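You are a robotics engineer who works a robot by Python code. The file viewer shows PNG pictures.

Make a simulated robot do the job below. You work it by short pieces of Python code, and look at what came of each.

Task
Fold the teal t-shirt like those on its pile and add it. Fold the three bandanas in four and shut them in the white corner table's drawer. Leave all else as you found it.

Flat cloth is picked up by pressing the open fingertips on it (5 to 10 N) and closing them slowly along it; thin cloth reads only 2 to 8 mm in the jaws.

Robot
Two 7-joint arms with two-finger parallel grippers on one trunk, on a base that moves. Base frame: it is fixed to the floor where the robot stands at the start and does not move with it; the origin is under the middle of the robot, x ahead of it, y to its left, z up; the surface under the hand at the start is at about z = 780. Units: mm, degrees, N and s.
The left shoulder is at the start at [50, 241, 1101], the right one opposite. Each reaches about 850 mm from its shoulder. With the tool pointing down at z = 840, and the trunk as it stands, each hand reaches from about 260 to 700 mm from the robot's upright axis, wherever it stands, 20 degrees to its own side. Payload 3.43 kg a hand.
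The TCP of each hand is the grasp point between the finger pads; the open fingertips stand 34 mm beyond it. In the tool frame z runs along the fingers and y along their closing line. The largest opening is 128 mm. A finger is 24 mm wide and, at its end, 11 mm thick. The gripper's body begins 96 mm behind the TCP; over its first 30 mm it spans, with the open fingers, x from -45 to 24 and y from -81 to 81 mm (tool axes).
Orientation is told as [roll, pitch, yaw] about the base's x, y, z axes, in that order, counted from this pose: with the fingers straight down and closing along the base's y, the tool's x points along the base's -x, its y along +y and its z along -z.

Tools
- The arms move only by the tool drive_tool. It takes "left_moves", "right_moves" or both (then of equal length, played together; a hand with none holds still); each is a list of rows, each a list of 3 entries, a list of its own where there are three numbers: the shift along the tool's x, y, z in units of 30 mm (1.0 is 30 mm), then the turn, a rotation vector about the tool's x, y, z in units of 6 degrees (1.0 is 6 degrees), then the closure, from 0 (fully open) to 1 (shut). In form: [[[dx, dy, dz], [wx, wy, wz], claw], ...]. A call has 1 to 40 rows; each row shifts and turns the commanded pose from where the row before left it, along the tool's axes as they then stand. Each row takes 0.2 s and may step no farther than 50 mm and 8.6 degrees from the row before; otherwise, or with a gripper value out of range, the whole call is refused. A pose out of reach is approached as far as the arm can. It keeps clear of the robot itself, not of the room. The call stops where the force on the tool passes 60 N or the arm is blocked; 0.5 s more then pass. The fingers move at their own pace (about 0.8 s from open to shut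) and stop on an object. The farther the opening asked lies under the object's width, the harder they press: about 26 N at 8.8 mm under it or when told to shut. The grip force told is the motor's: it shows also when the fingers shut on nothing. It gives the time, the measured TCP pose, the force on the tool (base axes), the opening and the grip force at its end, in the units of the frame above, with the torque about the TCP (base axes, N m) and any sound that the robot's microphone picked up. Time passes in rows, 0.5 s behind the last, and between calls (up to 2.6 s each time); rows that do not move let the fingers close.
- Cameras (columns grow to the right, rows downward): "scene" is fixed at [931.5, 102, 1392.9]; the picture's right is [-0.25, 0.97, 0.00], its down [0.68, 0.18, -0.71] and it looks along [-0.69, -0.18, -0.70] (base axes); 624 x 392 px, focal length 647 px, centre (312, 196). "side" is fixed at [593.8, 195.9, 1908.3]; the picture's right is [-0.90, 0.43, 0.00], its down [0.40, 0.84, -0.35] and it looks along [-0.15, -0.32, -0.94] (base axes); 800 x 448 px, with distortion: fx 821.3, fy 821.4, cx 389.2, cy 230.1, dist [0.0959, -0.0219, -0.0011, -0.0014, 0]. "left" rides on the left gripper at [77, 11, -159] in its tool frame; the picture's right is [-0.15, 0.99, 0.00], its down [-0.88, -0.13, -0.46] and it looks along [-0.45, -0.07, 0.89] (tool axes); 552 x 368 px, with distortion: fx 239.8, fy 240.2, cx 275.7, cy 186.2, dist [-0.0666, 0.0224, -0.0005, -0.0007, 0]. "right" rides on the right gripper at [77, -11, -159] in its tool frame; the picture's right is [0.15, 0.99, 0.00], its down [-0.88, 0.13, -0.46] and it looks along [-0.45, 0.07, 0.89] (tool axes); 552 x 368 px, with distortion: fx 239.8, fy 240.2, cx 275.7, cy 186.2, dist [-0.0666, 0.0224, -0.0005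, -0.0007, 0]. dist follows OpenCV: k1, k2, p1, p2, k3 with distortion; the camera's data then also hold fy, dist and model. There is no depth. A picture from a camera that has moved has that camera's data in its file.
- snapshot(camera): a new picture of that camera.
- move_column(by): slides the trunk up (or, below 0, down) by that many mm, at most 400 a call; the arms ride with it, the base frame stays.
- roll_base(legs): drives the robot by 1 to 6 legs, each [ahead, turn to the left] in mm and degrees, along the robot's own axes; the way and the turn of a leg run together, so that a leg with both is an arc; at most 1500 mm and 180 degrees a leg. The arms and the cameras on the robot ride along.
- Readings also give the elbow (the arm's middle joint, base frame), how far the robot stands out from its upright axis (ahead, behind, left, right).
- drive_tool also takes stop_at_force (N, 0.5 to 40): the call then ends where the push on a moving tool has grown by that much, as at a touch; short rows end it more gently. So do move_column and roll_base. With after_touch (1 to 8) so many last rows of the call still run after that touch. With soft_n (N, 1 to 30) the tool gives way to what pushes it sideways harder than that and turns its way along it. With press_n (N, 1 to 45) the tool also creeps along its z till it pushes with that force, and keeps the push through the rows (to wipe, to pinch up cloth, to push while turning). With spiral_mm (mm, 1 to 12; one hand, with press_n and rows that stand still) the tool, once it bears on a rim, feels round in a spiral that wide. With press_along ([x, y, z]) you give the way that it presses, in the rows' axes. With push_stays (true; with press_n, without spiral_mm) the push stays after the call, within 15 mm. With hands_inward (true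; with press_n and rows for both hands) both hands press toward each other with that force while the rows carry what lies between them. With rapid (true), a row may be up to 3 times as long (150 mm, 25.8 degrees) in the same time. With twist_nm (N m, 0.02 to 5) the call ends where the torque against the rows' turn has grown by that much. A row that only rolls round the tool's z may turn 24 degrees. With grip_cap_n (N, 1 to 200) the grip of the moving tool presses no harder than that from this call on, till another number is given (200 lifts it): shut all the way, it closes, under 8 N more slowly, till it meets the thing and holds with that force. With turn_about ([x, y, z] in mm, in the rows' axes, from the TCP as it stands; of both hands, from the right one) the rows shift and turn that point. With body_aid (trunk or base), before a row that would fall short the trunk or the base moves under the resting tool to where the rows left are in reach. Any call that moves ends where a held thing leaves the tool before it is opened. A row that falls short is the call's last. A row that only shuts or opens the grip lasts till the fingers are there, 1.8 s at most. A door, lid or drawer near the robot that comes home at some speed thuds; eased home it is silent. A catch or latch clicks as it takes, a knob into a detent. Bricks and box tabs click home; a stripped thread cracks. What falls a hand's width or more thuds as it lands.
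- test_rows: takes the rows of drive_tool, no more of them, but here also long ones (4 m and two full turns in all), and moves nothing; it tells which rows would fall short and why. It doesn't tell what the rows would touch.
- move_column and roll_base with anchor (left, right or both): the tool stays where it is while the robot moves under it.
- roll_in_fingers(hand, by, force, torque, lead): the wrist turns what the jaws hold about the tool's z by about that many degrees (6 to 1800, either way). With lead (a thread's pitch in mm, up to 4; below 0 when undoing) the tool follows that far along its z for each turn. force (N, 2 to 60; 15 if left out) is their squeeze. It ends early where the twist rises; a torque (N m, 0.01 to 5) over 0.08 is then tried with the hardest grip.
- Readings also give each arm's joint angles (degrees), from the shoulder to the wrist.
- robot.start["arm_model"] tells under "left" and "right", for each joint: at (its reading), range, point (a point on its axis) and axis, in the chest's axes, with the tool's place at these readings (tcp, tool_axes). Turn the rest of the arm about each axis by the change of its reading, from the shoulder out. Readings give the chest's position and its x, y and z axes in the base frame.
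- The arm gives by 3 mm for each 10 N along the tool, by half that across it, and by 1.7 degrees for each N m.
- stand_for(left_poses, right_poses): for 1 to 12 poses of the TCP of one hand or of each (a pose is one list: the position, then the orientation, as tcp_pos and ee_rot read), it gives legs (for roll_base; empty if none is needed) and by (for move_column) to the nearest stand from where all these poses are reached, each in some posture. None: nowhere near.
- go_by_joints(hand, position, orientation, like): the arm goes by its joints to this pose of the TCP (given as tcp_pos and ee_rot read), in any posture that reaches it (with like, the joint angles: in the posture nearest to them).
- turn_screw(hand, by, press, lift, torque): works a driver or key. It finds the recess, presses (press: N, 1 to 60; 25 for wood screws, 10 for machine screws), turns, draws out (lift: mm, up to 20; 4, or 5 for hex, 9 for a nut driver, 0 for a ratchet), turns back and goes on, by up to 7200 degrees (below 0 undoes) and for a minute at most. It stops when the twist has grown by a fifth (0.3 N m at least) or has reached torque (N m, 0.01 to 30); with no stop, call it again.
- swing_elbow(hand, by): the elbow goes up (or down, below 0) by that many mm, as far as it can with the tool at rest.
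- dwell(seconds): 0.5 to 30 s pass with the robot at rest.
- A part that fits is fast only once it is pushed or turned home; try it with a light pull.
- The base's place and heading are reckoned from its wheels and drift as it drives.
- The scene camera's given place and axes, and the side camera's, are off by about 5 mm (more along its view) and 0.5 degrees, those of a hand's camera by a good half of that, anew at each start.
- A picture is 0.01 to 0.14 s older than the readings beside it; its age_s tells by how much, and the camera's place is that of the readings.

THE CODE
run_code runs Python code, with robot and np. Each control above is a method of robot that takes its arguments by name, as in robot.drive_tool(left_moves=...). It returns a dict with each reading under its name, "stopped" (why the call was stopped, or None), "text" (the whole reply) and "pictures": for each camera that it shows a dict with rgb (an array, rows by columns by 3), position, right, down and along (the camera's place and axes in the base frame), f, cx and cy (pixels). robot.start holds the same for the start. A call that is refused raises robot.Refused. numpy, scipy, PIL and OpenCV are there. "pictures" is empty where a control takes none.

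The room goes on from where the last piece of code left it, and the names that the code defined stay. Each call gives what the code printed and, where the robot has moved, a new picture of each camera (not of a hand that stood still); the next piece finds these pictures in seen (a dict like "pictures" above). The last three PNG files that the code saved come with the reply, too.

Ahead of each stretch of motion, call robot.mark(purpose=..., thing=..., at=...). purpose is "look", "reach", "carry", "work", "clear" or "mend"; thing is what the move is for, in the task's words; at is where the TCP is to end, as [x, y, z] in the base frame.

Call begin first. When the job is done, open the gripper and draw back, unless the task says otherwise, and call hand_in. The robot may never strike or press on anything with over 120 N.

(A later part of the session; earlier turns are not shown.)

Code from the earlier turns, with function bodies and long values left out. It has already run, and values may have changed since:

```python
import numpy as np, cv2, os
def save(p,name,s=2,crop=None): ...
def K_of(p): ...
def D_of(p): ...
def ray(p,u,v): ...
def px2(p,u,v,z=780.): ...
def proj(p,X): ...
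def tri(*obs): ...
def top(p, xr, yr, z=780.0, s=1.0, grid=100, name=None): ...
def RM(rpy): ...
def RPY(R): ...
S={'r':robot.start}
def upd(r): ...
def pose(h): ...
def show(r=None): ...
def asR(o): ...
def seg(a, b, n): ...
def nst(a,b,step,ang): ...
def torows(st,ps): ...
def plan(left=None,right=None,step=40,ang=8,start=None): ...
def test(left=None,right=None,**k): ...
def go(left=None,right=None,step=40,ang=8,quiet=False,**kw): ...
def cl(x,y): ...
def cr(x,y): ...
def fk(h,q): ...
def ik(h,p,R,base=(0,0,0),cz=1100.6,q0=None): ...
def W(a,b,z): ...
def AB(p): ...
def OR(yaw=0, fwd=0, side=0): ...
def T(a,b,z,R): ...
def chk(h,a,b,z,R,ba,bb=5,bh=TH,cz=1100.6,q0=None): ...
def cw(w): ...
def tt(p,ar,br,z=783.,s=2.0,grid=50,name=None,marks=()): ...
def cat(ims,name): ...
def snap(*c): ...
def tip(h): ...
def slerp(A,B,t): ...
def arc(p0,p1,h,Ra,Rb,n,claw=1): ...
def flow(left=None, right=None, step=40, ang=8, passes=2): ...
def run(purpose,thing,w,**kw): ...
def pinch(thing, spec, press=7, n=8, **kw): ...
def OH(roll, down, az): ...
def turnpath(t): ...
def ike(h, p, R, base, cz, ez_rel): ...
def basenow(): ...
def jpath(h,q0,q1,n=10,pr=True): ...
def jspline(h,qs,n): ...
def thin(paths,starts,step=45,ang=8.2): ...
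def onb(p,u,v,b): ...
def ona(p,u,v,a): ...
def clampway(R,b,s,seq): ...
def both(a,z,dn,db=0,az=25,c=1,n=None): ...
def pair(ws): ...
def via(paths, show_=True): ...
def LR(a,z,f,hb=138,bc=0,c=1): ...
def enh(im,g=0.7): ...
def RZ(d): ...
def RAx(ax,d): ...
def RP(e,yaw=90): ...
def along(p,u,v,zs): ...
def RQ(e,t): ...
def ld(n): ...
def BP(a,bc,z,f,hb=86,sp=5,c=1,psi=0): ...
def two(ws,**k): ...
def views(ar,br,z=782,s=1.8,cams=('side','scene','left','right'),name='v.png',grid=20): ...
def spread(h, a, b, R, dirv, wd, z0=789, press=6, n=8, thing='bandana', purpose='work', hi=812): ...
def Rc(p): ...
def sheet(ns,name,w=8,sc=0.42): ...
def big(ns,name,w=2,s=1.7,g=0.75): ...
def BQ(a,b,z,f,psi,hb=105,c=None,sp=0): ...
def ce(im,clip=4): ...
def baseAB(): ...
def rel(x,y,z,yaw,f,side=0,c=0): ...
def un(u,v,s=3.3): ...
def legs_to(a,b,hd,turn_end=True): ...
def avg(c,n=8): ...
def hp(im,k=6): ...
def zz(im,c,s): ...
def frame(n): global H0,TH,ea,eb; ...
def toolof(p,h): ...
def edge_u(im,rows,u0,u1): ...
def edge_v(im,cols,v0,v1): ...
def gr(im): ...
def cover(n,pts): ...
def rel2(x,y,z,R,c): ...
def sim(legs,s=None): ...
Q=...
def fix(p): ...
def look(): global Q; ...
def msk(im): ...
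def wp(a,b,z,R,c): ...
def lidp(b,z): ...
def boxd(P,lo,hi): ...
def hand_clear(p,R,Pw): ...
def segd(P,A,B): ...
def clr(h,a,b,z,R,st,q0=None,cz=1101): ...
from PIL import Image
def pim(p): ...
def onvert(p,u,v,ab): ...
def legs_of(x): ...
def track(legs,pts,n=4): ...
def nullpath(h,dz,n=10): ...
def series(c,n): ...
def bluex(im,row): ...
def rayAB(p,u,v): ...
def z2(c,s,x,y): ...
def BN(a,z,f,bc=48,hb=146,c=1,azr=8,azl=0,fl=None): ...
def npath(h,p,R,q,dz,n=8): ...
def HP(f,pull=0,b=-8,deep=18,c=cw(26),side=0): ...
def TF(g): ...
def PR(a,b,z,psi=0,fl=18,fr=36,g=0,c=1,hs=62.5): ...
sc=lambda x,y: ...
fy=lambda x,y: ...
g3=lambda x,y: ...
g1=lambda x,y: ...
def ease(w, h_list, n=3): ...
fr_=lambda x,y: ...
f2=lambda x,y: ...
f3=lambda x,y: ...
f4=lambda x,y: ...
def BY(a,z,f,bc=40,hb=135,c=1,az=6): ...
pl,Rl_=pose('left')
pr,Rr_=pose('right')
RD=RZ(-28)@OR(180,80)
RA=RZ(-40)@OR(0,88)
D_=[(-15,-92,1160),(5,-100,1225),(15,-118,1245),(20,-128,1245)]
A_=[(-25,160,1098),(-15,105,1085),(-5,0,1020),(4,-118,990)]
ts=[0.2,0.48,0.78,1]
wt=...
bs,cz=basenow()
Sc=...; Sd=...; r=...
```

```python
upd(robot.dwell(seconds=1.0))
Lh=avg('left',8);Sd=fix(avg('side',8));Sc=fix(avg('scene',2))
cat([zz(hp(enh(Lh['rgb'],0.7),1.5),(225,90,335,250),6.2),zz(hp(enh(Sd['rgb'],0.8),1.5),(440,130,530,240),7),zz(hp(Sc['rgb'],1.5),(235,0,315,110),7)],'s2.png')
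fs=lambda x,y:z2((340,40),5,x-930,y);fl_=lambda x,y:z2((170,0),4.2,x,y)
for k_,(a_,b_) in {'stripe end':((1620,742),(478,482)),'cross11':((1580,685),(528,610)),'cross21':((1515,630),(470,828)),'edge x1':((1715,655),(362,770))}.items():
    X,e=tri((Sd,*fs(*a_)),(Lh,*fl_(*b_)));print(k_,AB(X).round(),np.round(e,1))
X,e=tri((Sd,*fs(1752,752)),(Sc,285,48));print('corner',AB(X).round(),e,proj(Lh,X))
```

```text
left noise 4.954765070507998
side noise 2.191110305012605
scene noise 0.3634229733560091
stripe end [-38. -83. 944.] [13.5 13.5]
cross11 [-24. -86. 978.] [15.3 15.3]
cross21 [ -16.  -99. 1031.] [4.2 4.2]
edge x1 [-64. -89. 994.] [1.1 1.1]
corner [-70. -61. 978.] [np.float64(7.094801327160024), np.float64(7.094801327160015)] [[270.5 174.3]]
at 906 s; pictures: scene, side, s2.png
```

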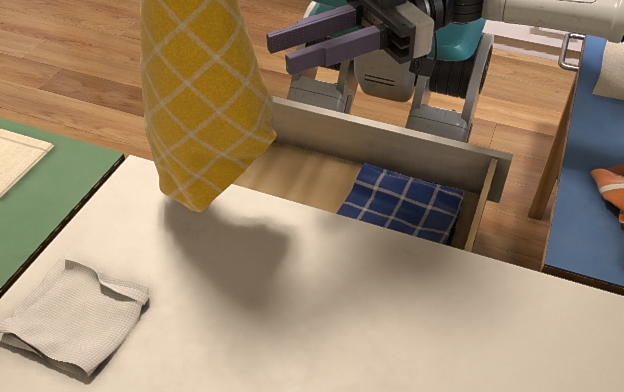

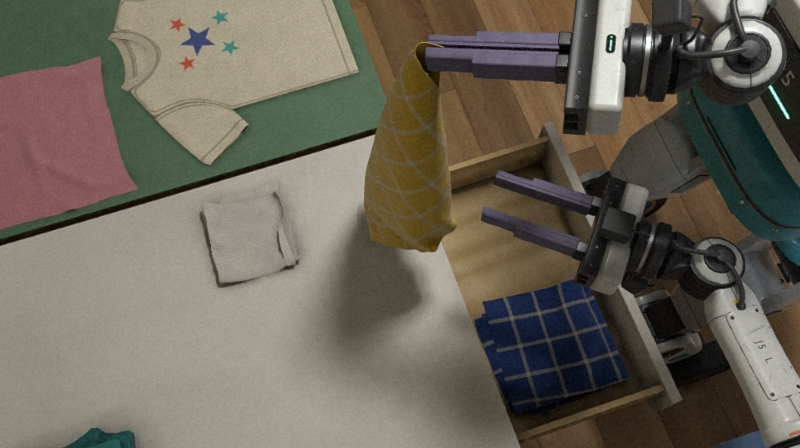

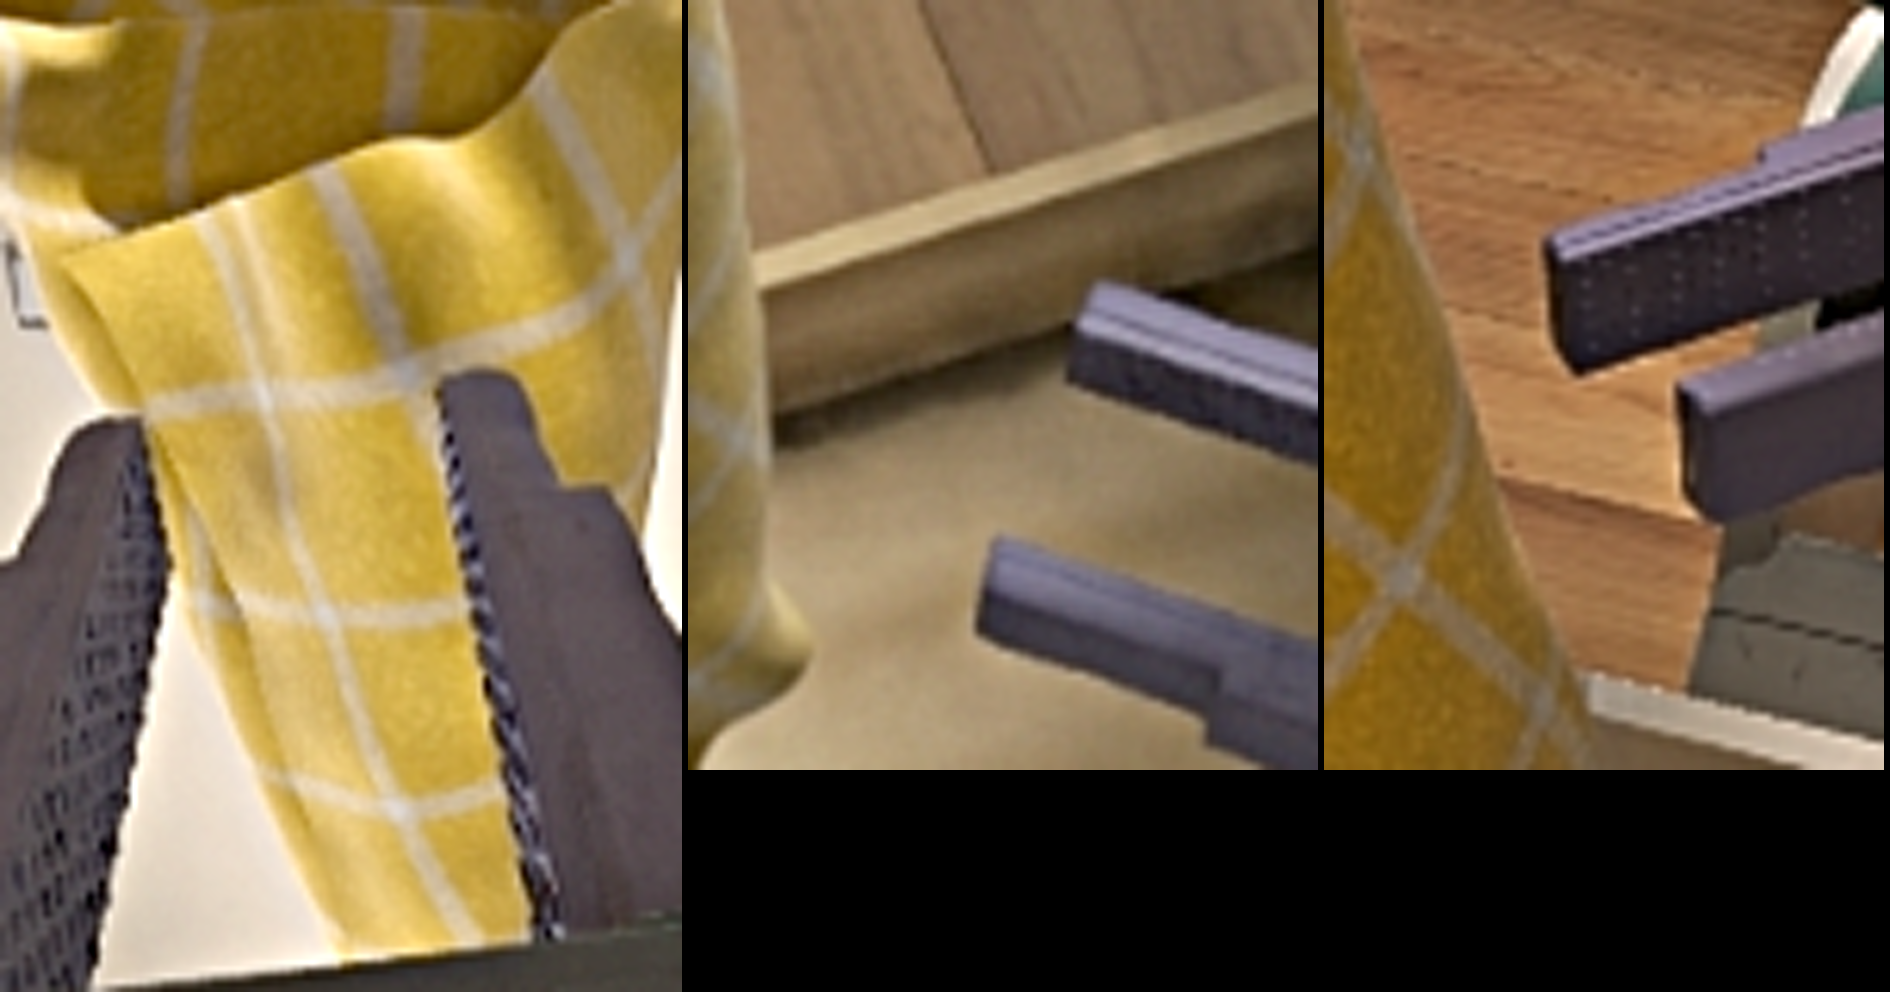

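```python
def ona(p,u,v,a):
    o,d=rayAB(p,u,v);return o+d*(a-o[0])/d[0]
print([ona(Q['scene'],u,v,-15).round().tolist() for u,v in[(233,50),(264,53),(296,60),(333,64),(264,20),(265,88),(266,117),(267,148)]])
fl_=lambda x,y:z2((225,90),6.2,x,y);D0=tip('right');print(AB(Lh['position']).round())
for D in(240,260,280,300):
    P=[]
    for uv in[(65,258),(150,410),(205,605),(262,770),(215,205),(268,392),(325,168)]:
        o,d=rayAB(Lh,*fl_(*uv));P.append(o+d*D/np.hypot(d[0],d[1]))
    print(D,np.round(P).astype(int).tolist(),round(np.linalg.norm(P[0]-D0)))
cat([zz(enh(Lh['rgb'],0.7),(190,0,390,250),4.2),zz(Q['scene']['rgb'],(220,0,480,230),4)],'s3.png')
```

```text
[[-15.0, -93.0, 997.0], [-15.0, -54.0, 1002.0], [-15.0, -16.0, 1002.0], [-15.0, 26.0, 1008.0], [-15.0, -52.0, 1043.0], [-15.0, -56.0, 955.0], [-15.0, -57.0, 913.0], [-15.0, -58.0, 864.0]]
[-196.   65.  906.]
240 [[-47, -123, 950], [-40, -118, 978], [-38, -116, 1014], [-35, -113, 1050], [-28, -107, 947], [-26, -104, 978], [-16, -93, 944]] 302
260 [[-34, -139, 954], [-27, -133, 984], [-25, -131, 1023], [-22, -128, 1062], [-14, -121, 950], [-12, -118, 984], [-1, -107, 947]] 296
280 [[-22, -154, 958], [-15, -148, 990], [-12, -146, 1032], [-8, -143, 1074], [0, -135, 953], [3, -133, 990], [14, -120, 950]] 292
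300 [[-10, -170, 961], [-2, -163, 995], [1, -161, 1041], [5, -158, 1086], [14, -150, 957], [17, -147, 996], [29, -133, 953]] 288
at 906 s; pictures: s3.png
```

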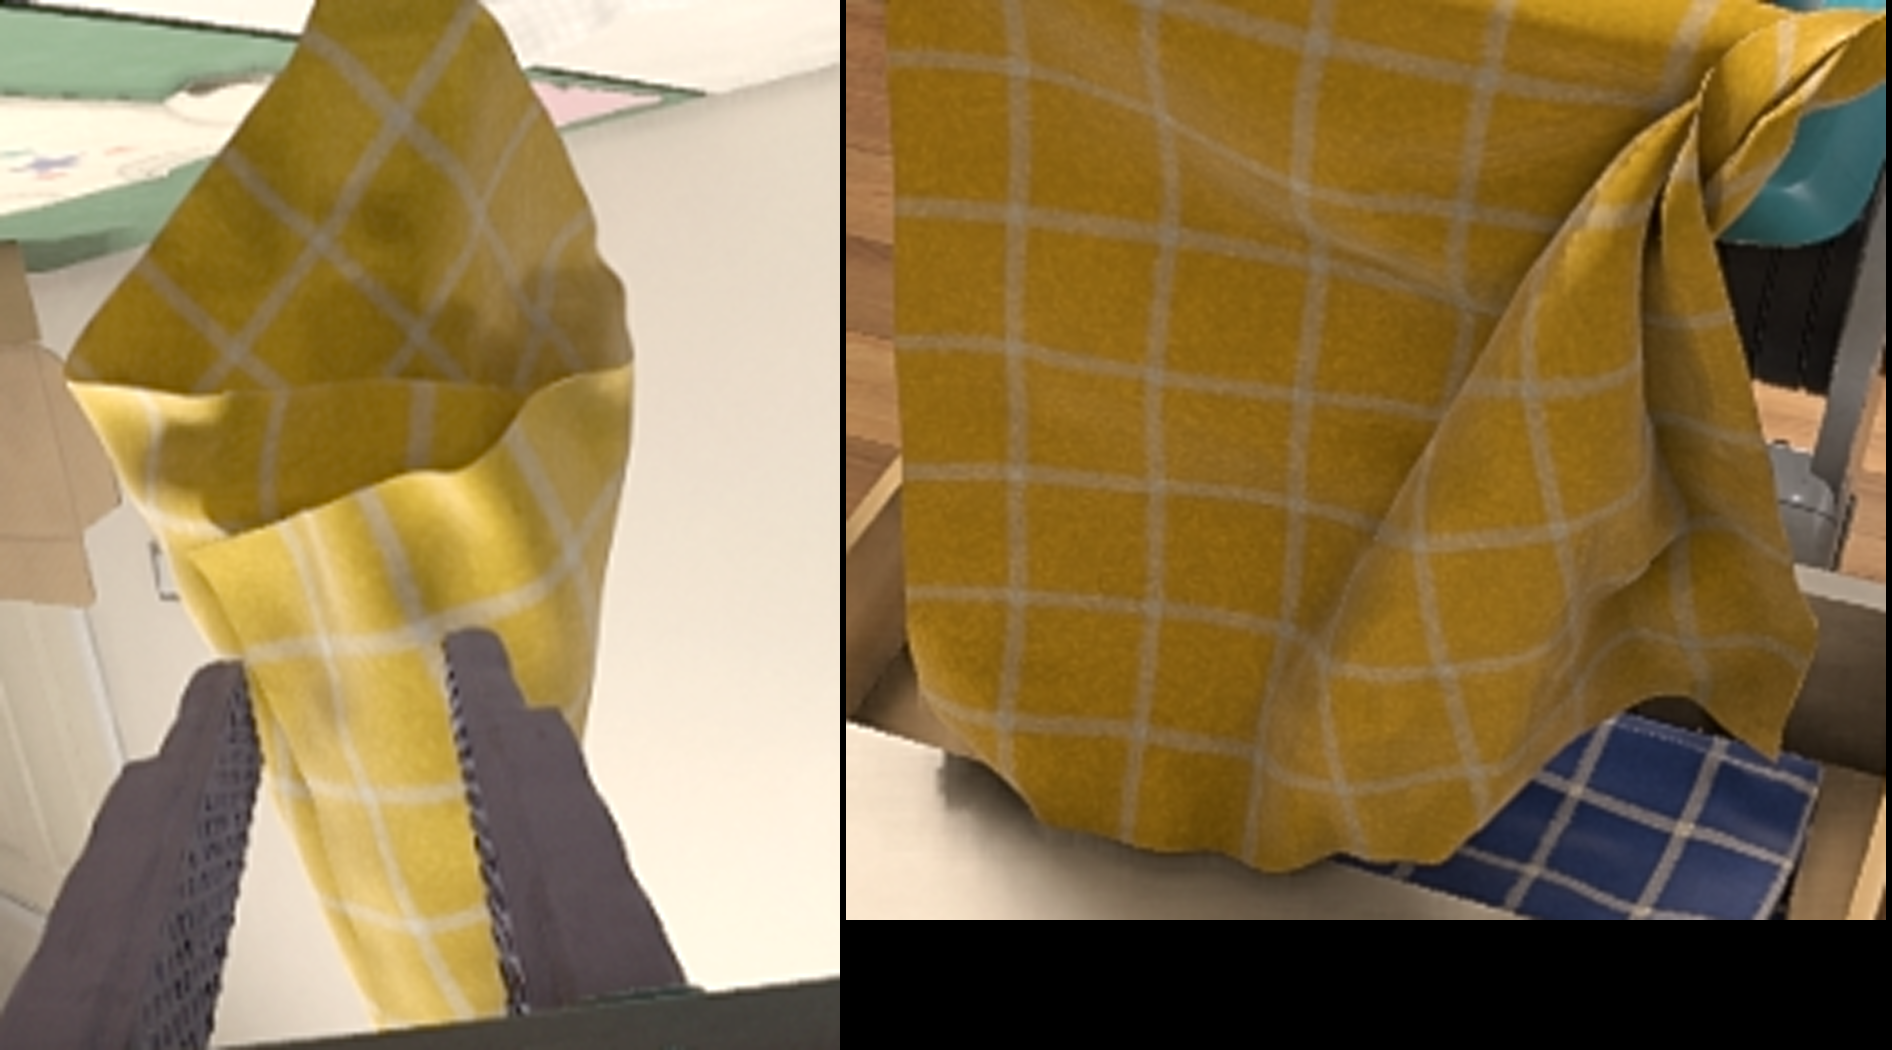

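```python
pl,Rl_=pose('left');RA2=RZ(12)@OR(0,90);c32=cw(32)
w=flow(left=[wp(-72,-112,974,RZ(-16)@OR(0,89),cw(36)),wp(-68,-160,973,RA2,c32)],step=14,ang=4.5,passes=1)
r=run('reach','yellow bandana',w)
if r:
    Lh2=avg('left',8);Sd=fix(avg('side',4))
    cat([zz(enh(Lh2['rgb'],0.7),(190,0,390,250),4.2),zz(hp(enh(Sd['rgb'],0.8),1.5),(340,40,520,260),4.7)],'s1.png')
```

```text
NOT RUN left hand would fall short: row 13 (row 13: the arm would meet the robot's body; short by 8.0 mm and 4.0 degrees; the last pose is in reach with the trunk moved by 50.0 mm; with body_aid the robot looks for a place from which the rows are in reach)
at 907 s; pictures: scene, side
```

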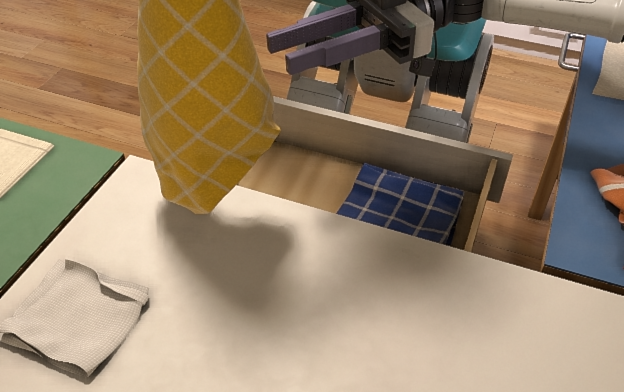

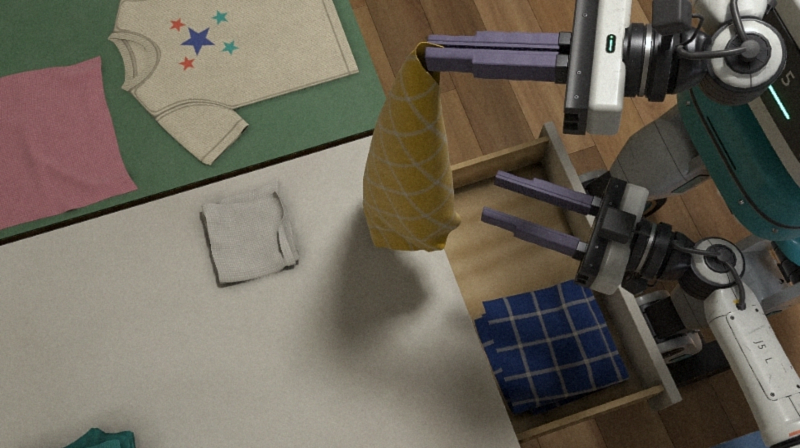

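```python
pr,Rr_=pose('right');RD2=RZ(-34)@OR(180,82);RA2=RZ(10)@OR(0,90)
w=flow(left=[wp(-45,-108,974,RZ(-18)@OR(0,89),cw(36)),wp(-18,-152,973,RA2,c32)],right=[wp(52,-125,1245,slerp(Rr_,RD2,0.6),1),wp(75,-124,1245,RD2,1)],step=12,ang=4,passes=1)
r=run('reach','yellow bandana',ease(w,None))
if r:
    upd(robot.dwell(seconds=1.5))
    Lh2=avg('left',8);Sd=fix(avg('side',4))
    cat([zz(enh(Lh2['rgb'],0.7),(190,0,390,250),4.2),zz(hp(enh(Sd['rgb'],0.8),1.5),(300,40,500,260),4.7)],'s1.png')
```

```text
t 911.1 stopped: None base [-136.4, -36.5, -9.2] chest [-138.4, -36.6, 1101.1]
  left [306.4, -208.6, 972.7] [38.9, -89.7, -38.4] F [-2.3, -1.1, 1.7] w 31.0 gf 0.1 q [42.8, -13.7, -81.3, 95.3, -52.1, -105.5, 69.3] el [136.0, 69.0, 886.0]
  right [412.3, -172.2, 1249.7] [1.7, 82.0, 138.4] F [-1.1, -1.3, -0.2] w 1.9 gf 26.3 q [139.2, -6.4, -113.6, 80.1, 65.4, -101.4, -76.5] el [84.0, -264.0, 1327.0]
  > left joints allow a turn about the tool's z of: [250.0, -70.0]
  > right joints allow a turn about the tool's z of: [260.0, -100.0]
  > stops so far: 1
tips [ -18.1 -151.9  972.6] [  75.  -123.5 1245. ]
left noise 3.4099872782931695
side noise 1.9297095631919927
at 913 s; pictures: scene, right, left, side, s1.png
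```

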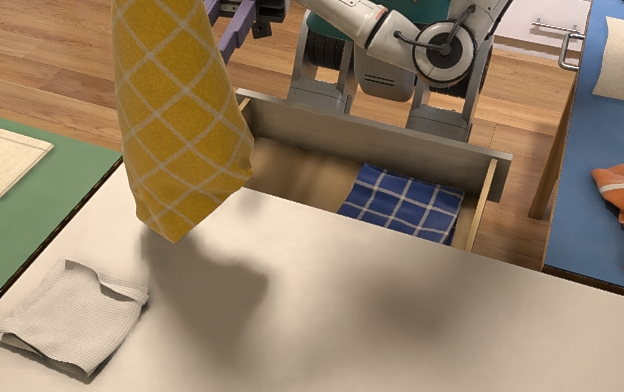

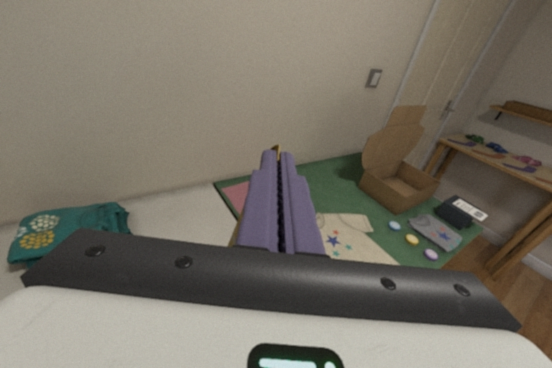

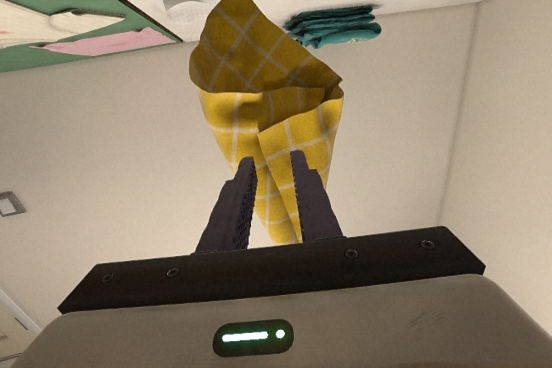

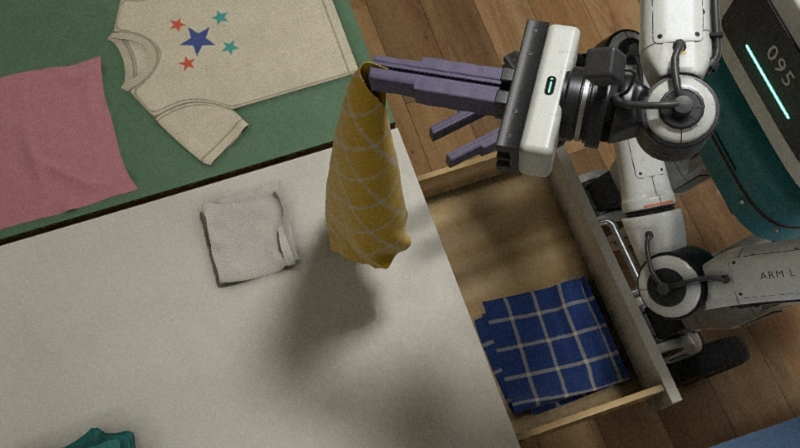

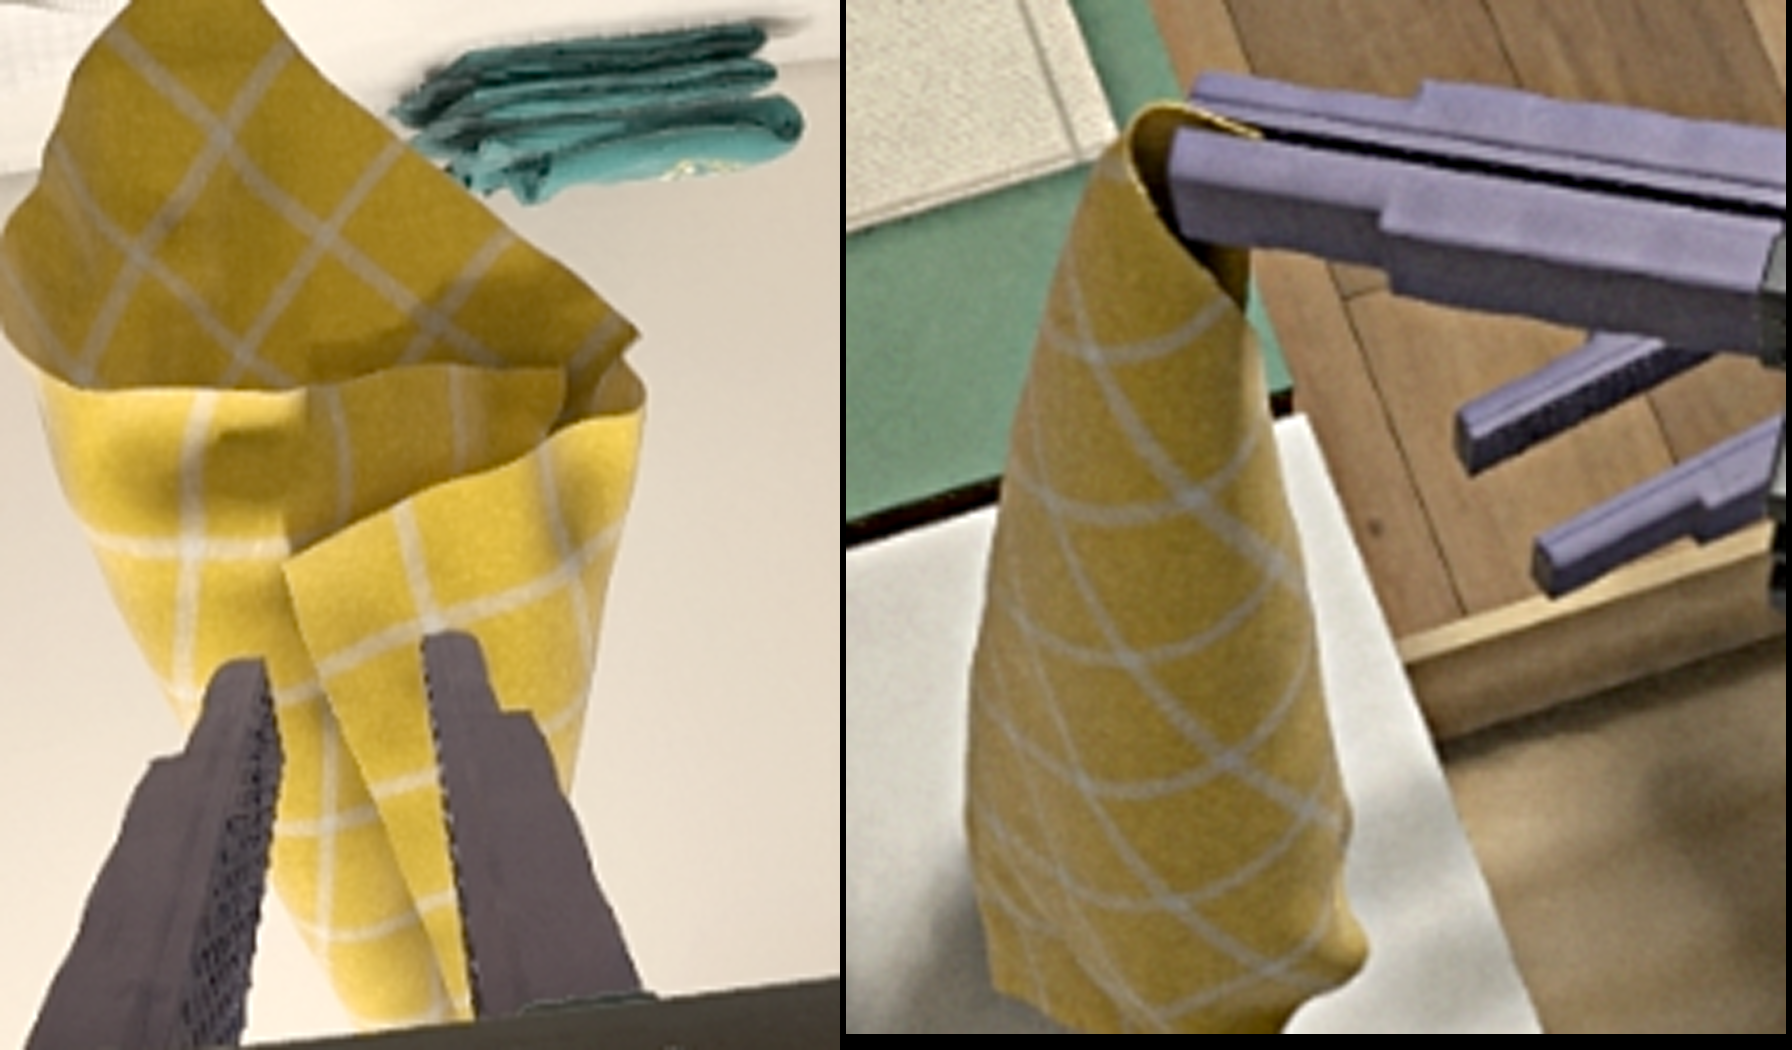

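```python
def moved(p,t0,t1,dz):
    q=dict(p);M=RZ(dz);q['position']=W(*t1)+M@(np.array(p['position'])-W(*t0))
    for k_ in('right','down','along'): q[k_]=M@np.array(p[k_])
    return q
Lm=moved(Lh,(20,-127.1,1245),tip('right'),-6)
g=lambda x,y:z2((190,0),4.2,x,y)
for k_,(a_,b_) in {'C':((192,548),(285,568)),'edge x1':((247,660),(322,672)),'stripe1 end':((288,513),(402,505)),'cross11':((325,645),(428,618)),'stripe2 end':((368,490),(548,450)),'cross12':((425,633),(570,568)),'in stripe3 end':((152,395),(207,392)),'in cross3':((150,520),(195,548)),'in stripe2 end':((280,398),(335,390)),'in stripe1 end':((427,385),(458,368))}.items():
    X,e=tri((Lm,*g(*a_)),(Lh2,*g(*b_)));print(k_,AB(X).round(),np.round(e,1))
print(AB(Lh2['position']).round())
```

```text
C [  39. -159.  960.] [0.4 0.4]
edge x1 [  46. -153.  993.] [1.5 1.5]
stripe1 end [  49. -125.  952.] [0.7 0.7]
cross11 [  51. -122.  986.] [1.7 1.7]
stripe2 end [ 44. -87. 944.] [0.5 0.5]
cross12 [ 50. -81. 979.] [0.8 0.8]
in stripe3 end [  43. -169.  917.] [0.4 0.4]
in cross3 [  40. -179.  951.] [0.4 0.4]
in stripe2 end [  62. -136.  923.] [0.1 0.1]
in stripe1 end [ 80. -99. 924.] [0.1 0.1]
[-211. -172.  898.]
at 913 s; pictures: none, as the robot has not moved
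```

```python
bs,cz=basenow();qL=np.array(S['r']['left_joint angles']);qR=np.array(S['r']['right_joint angles'])
relC=np.array([39,-159.])-tip('right')[:2]
for a_ in(100,150,190):
  for b_ in(-160,-120,-70,-20):
    best=None
    for azr in range(-34,-91,-4):
        R=RZ(azr)@OR(180,84);q,e,_=ik('right',T(a_,b_,1240,R),R,bs,cz,qR)
        if e>0.7: break
        best=azr
    if best is None: continue
    d=np.radians(best+34);c=np.array([a_,b_])+np.array([[np.cos(d),-np.sin(d)],[np.sin(d),np.cos(d)]])@relC;bl=None
    for azl in range(-2,60,4):
        R=RZ(azl)@OR(0,90);u=np.array([np.cos(np.radians(azl)),np.sin(np.radians(azl))]);q,e,_=ik('left',T(*(c-15*u),970,R),R,bs,cz,qL)
        if e>0.7: break
        bl=azl
    print(a_,b_,best,bl,c.round(),'oblique',74+best+34-bl if bl is not None else None)
```

```text
100 -160 -54 10 [  54. -181.] oblique 44
100 -120 -50 18 [  56. -144.] oblique 40
100 -70 -38 26 [  62. -103.] oblique 44
150 -160 -50 10 [ 106. -184.] oblique 48
150 -120 -42 18 [ 109. -150.] oblique 48
150 -70 -34 26 [ 114. -105.] oblique 48
190 -160 -46 10 [ 147. -187.] oblique 52
190 -120 -38 14 [ 152. -153.] oblique 56
at 913 s; pictures: none, as the robot has not moved
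```

```python
pr,Rr_=pose('right');RD3=RZ(-48)@OR(180,84);RA3=RZ(16)@OR(0,90);c34=cw(34)
w=flow(left=[wp(34,-139,969,RA3,c34)],right=[wp(100,-120,1240,RD3,1)],step=8,ang=2,passes=0)
r=run('reach','yellow bandana',ease(w,None))
if r:
    upd(robot.dwell(seconds=1.5))
    Lh3=avg('left',8);Sd=fix(avg('side',4))
    cat([zz(enh(Lh3['rgb'],0.7),(190,0,390,250),4.2),zz(hp(enh(Sd['rgb'],0.8),1.5),(280,40,480,280),4.3)],'s2.png')
```

```text
NOT RUN left hand would fall short: row 4, 5, 6, 7, 8 (row 4: the arm would meet the robot's body; short by 7.0 mm and 1.0 degrees; the last pose is in reach with the trunk moved by 100.0 mm; with body_aid the robot looks for a place from which the rows are in reach)
at 913 s; pictures: scene, side
```

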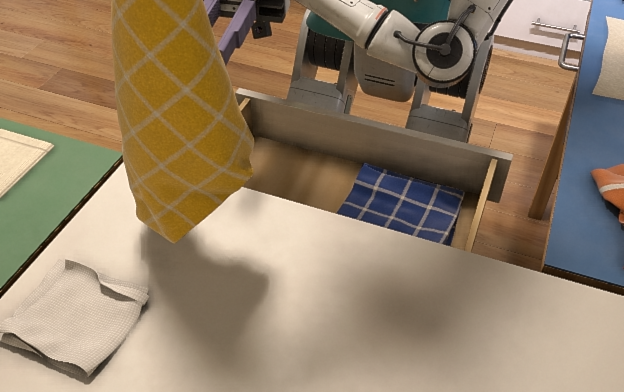

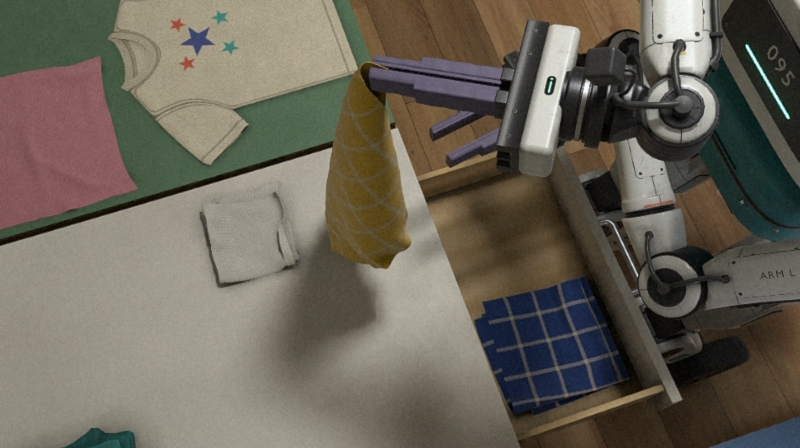

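```python
res=[]
for a_,b_,azr in[(80,-120,-50),(80,-90,-46),(80,-60,-42),(60,-90,-50),(60,-60,-46),(60,-30,-42),(100,-90,-42),(100,-60,-38),(60,-120,-54),(40,-60,-50)]:
    d=np.radians(azr+34);c=np.array([a_,b_])+np.array([[np.cos(d),-np.sin(d)],[np.sin(d),np.cos(d)]])@(relC+[2,2]);bl=None;why=''
    for azl in range(4,40,4):
        R=RZ(azl)@OR(0,90);u=np.array([np.cos(np.radians(azl)),np.sin(np.radians(azl))]);n_=np.array([-u[1],u[0]]);Rr=RZ(azr)@OR(180,84)
        m=plan([wp(*(c+13*n_-22*u),969,R,c34),wp(*(c+13*n_+26*u),969,R,c34)],[wp(a_,b_,1240,Rr,1),None],15,4)
        t=robot.test_rows(**m)['text']
        if 'every row' not in t: why=t[:95];break
        bl=azl
    print(a_,b_,azr,bl,None if bl is None else 74+azr+34-bl,why)
```

```text
80 -120 -50 None None right hand would fall short: row 5 (row 5: the arm would meet the robot's body; short by 3.0 mm
80 -90 -46 None None right hand would fall short: row 4, 5 (row 4: the arm would meet the robot's body; short by 8.0
80 -60 -42 None None right hand would fall short: row 4, 5, 6 (row 4: the arm would meet the robot's body; short by 
60 -90 -50 None None right hand would fall short: row 3, 4, 5 (row 3: the arm would meet the robot's body; short by 
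60 -60 -46 None None right hand would fall short: row 3, 4, 5, 6 (row 3: the arm would meet the robot's body; short 
60 -30 -42 None None right hand would fall short: row 3, 4, 5, 6, 7, 8 (row 3: the arm would meet the robot's body; 
100 -90 -42 None None right hand would fall short: row 5 (row 5: the arm would meet the robot's body; short by 9.0 mm
100 -60 -38 None None right hand would fall short: row 6, 7 (row 6: the arm would meet the robot's body; short by 10.
60 -120 -54 None None right hand would fall short: row 4, 5, 6 (row 4: the arm would meet the robot's body; short by 
40 -60 -50 None None right hand would fall short: row 3, 4, 5, 6 (row 3: the arm would meet the robot's body; short
at 913 s; pictures: scene, side
```

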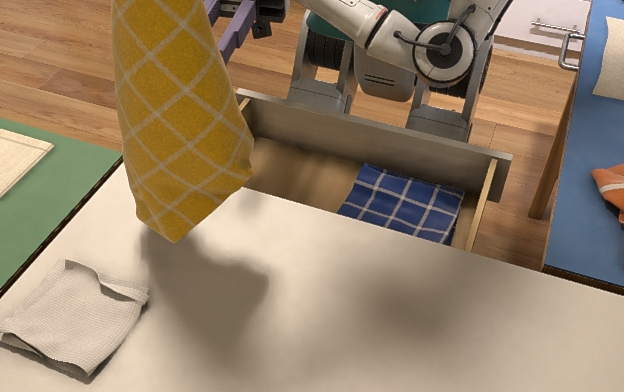

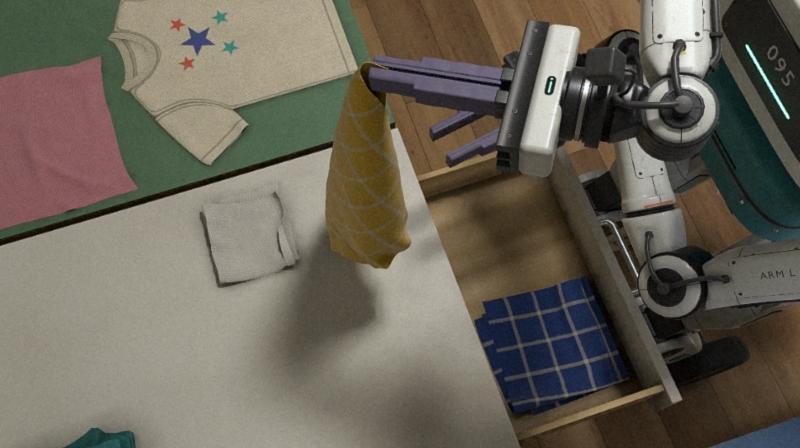

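```python
def UN(az): u=np.array([np.cos(np.radians(az)),np.sin(np.radians(az))]);return u,np.array([-u[1],u[0]])
E=np.array([42,-157.]);u,n_=UN(15);RA3=RZ(15)@OR(0,90);c96=cw(96);cen=E-5*n_+24*u+48*n_
w=flow(left=[wp(*(cen-48*u),972,RA3,c96),wp(*(cen-30*u),972,RA3,c96)+(2,),wp(*cen,972,RA3,c96)],step=10,ang=3,passes=1)
r=run('reach','yellow bandana',w)
if r:
    Lh3=avg('left',8);Sd=fix(avg('side',4))
    cat([zz(enh(Lh3['rgb'],0.7),(160,20,380,250),4.2),zz(hp(enh(Sd['rgb'],0.8),1.5),(300,40,500,280),4.1)],'s2.png')
```

```text
t 914.7 stopped: None base [-136.4, -36.5, -9.2] chest [-138.2, -36.5, 1100.0]
  left [385.2, -180.7, 971.8] [-144.5, -89.8, 150.6] F [-2.5, -0.8, -0.6] w 96.0 gf 0.0 q [44.6, -10.6, -72.5, 88.5, -51.3, -98.1, 71.4] el [150.0, 84.0, 890.0]
  right [412.4, -172.4, 1249.5] [1.8, 82.0, 138.5] F [-0.9, -1.2, -0.2] w 1.9 gf 26.4 q [139.2, -6.3, -113.6, 79.9, 65.5, -101.4, -76.6] el [84.0, -264.0, 1327.0]
  > left joints allow a turn about the tool's z of: [290.0, -100.0]
  > stops so far: 1
tips [  54.5 -108.4  971.9] [  75.1 -123.6 1244.8]
left noise 5.874661793647418
side noise 1.9605861509435765
at 915 s; pictures: scene, left, side, s2.png
```

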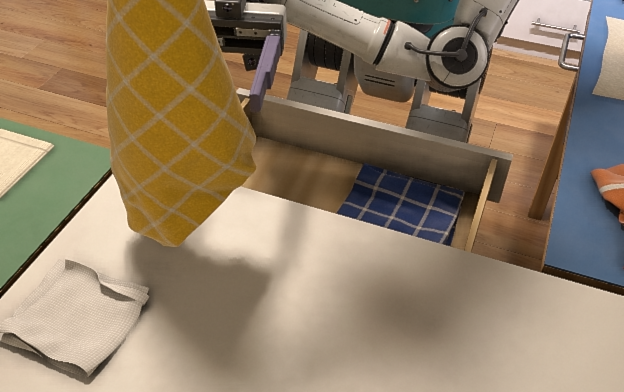

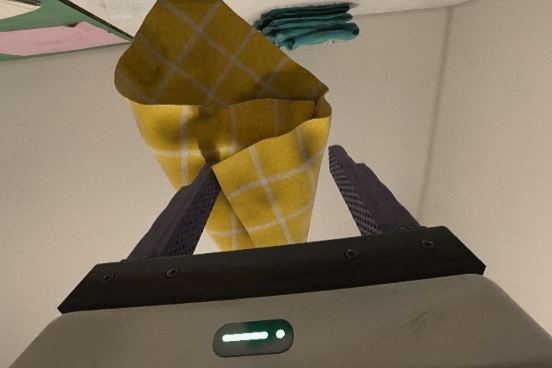

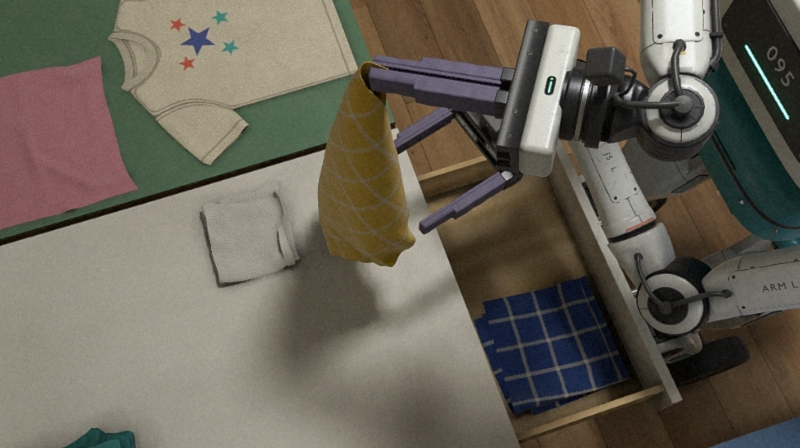

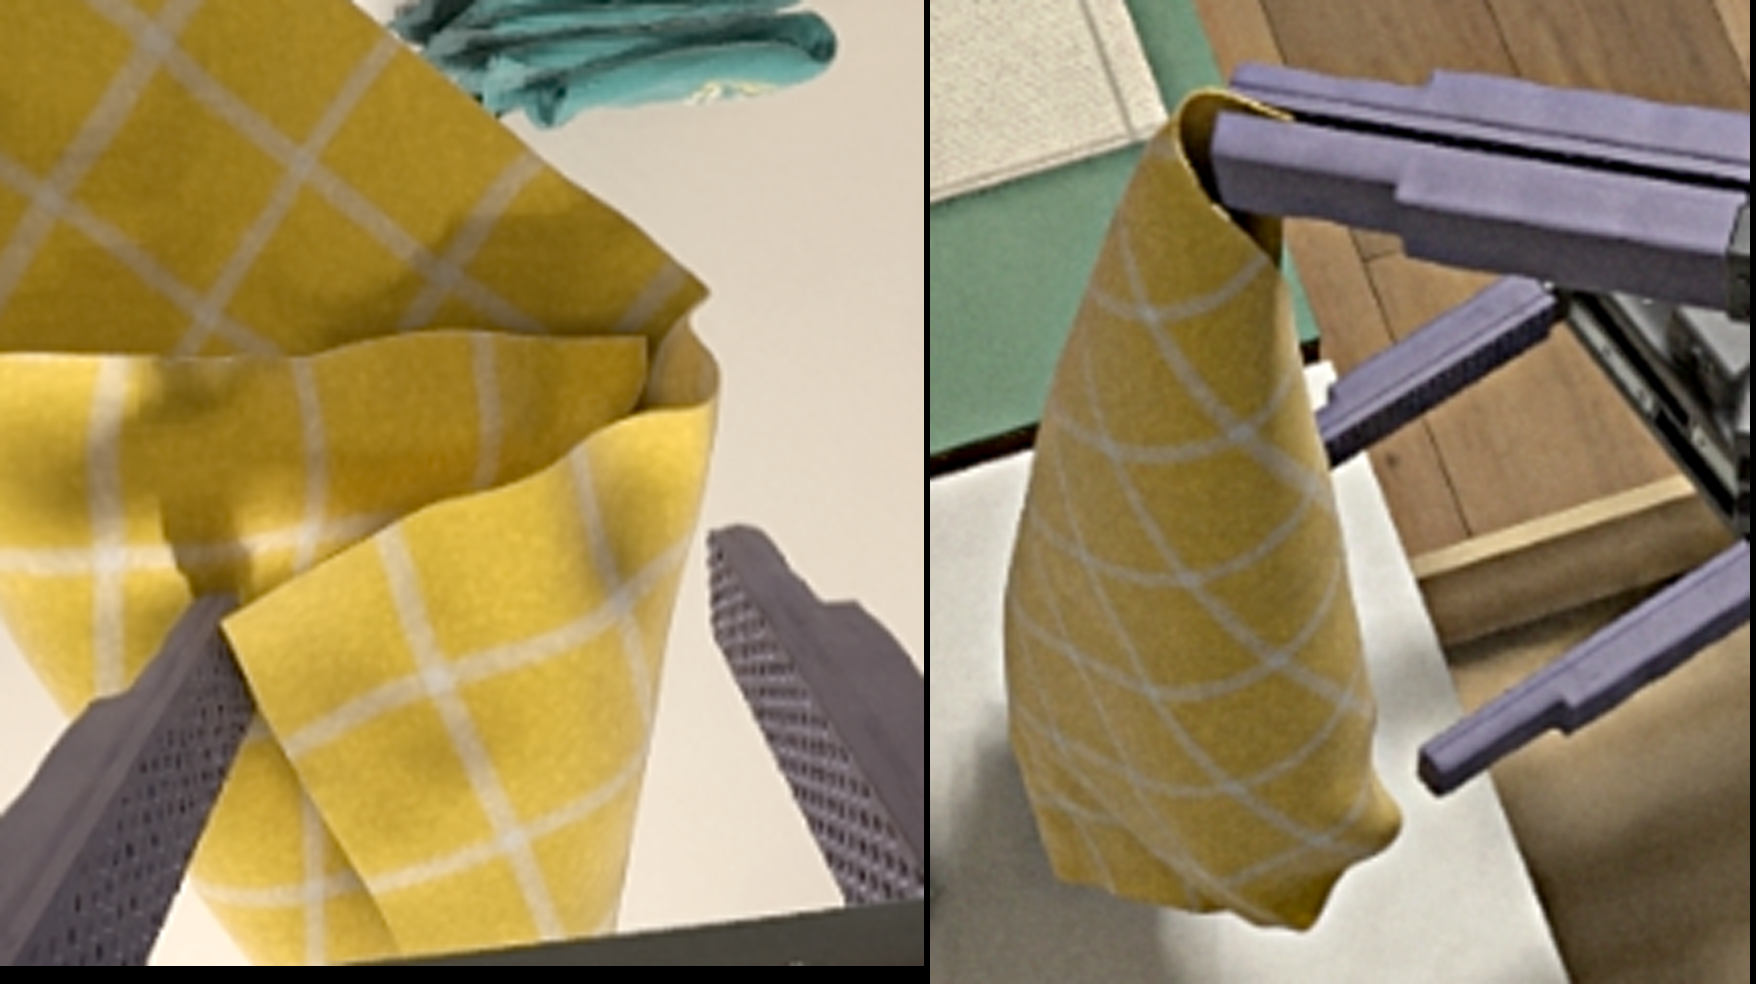

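```python
cen2=cen+15*u;cen3=cen2+20*n_
w=flow(left=[wp(*cen2,974,RA3,c96),wp(*cen3,974,RA3,c96)],step=6,ang=3,passes=1)
r=run('work','yellow bandana',w)
if r:
    Lh4=avg('left',8);Sd=fix(avg('side',4))
    cat([zz(enh(Lh4['rgb'],0.7),(150,20,370,250),4.2),zz(hp(enh(Sd['rgb'],0.8),1.5),(300,40,500,280),4.1)],'s1.png')
```

```text
t 917.8 stopped: None base [-136.4, -36.5, -9.2] chest [-138.3, -36.5, 1099.9]
  left [396.6, -160.2, 974.4] [-128.9, -89.7, 134.3] F [-0.1, -0.7, 0.0] w 96.0 gf 0.1 q [45.1, -6.3, -71.7, 92.8, -49.3, -97.3, 70.8] el [160.0, 106.0, 889.0]
  right [412.3, -172.4, 1249.6] [1.8, 82.1, 138.4] F [-0.3, -0.5, 0.3] w 1.9 gf 25.7 q [139.2, -6.3, -113.6, 79.9, 65.5, -101.4, -76.6] el [84.0, -264.0, 1327.0]
  > left joints allow a turn about the tool's z of: [300.0, -110.0]
  > stops so far: 1
tips [ 62.5 -86.7 974.5] [  75.  -123.7 1244.9]
left noise 5.9229293238376
side noise 1.9289610410545541
at 918 s; pictures: scene, left, side, s1.png
```

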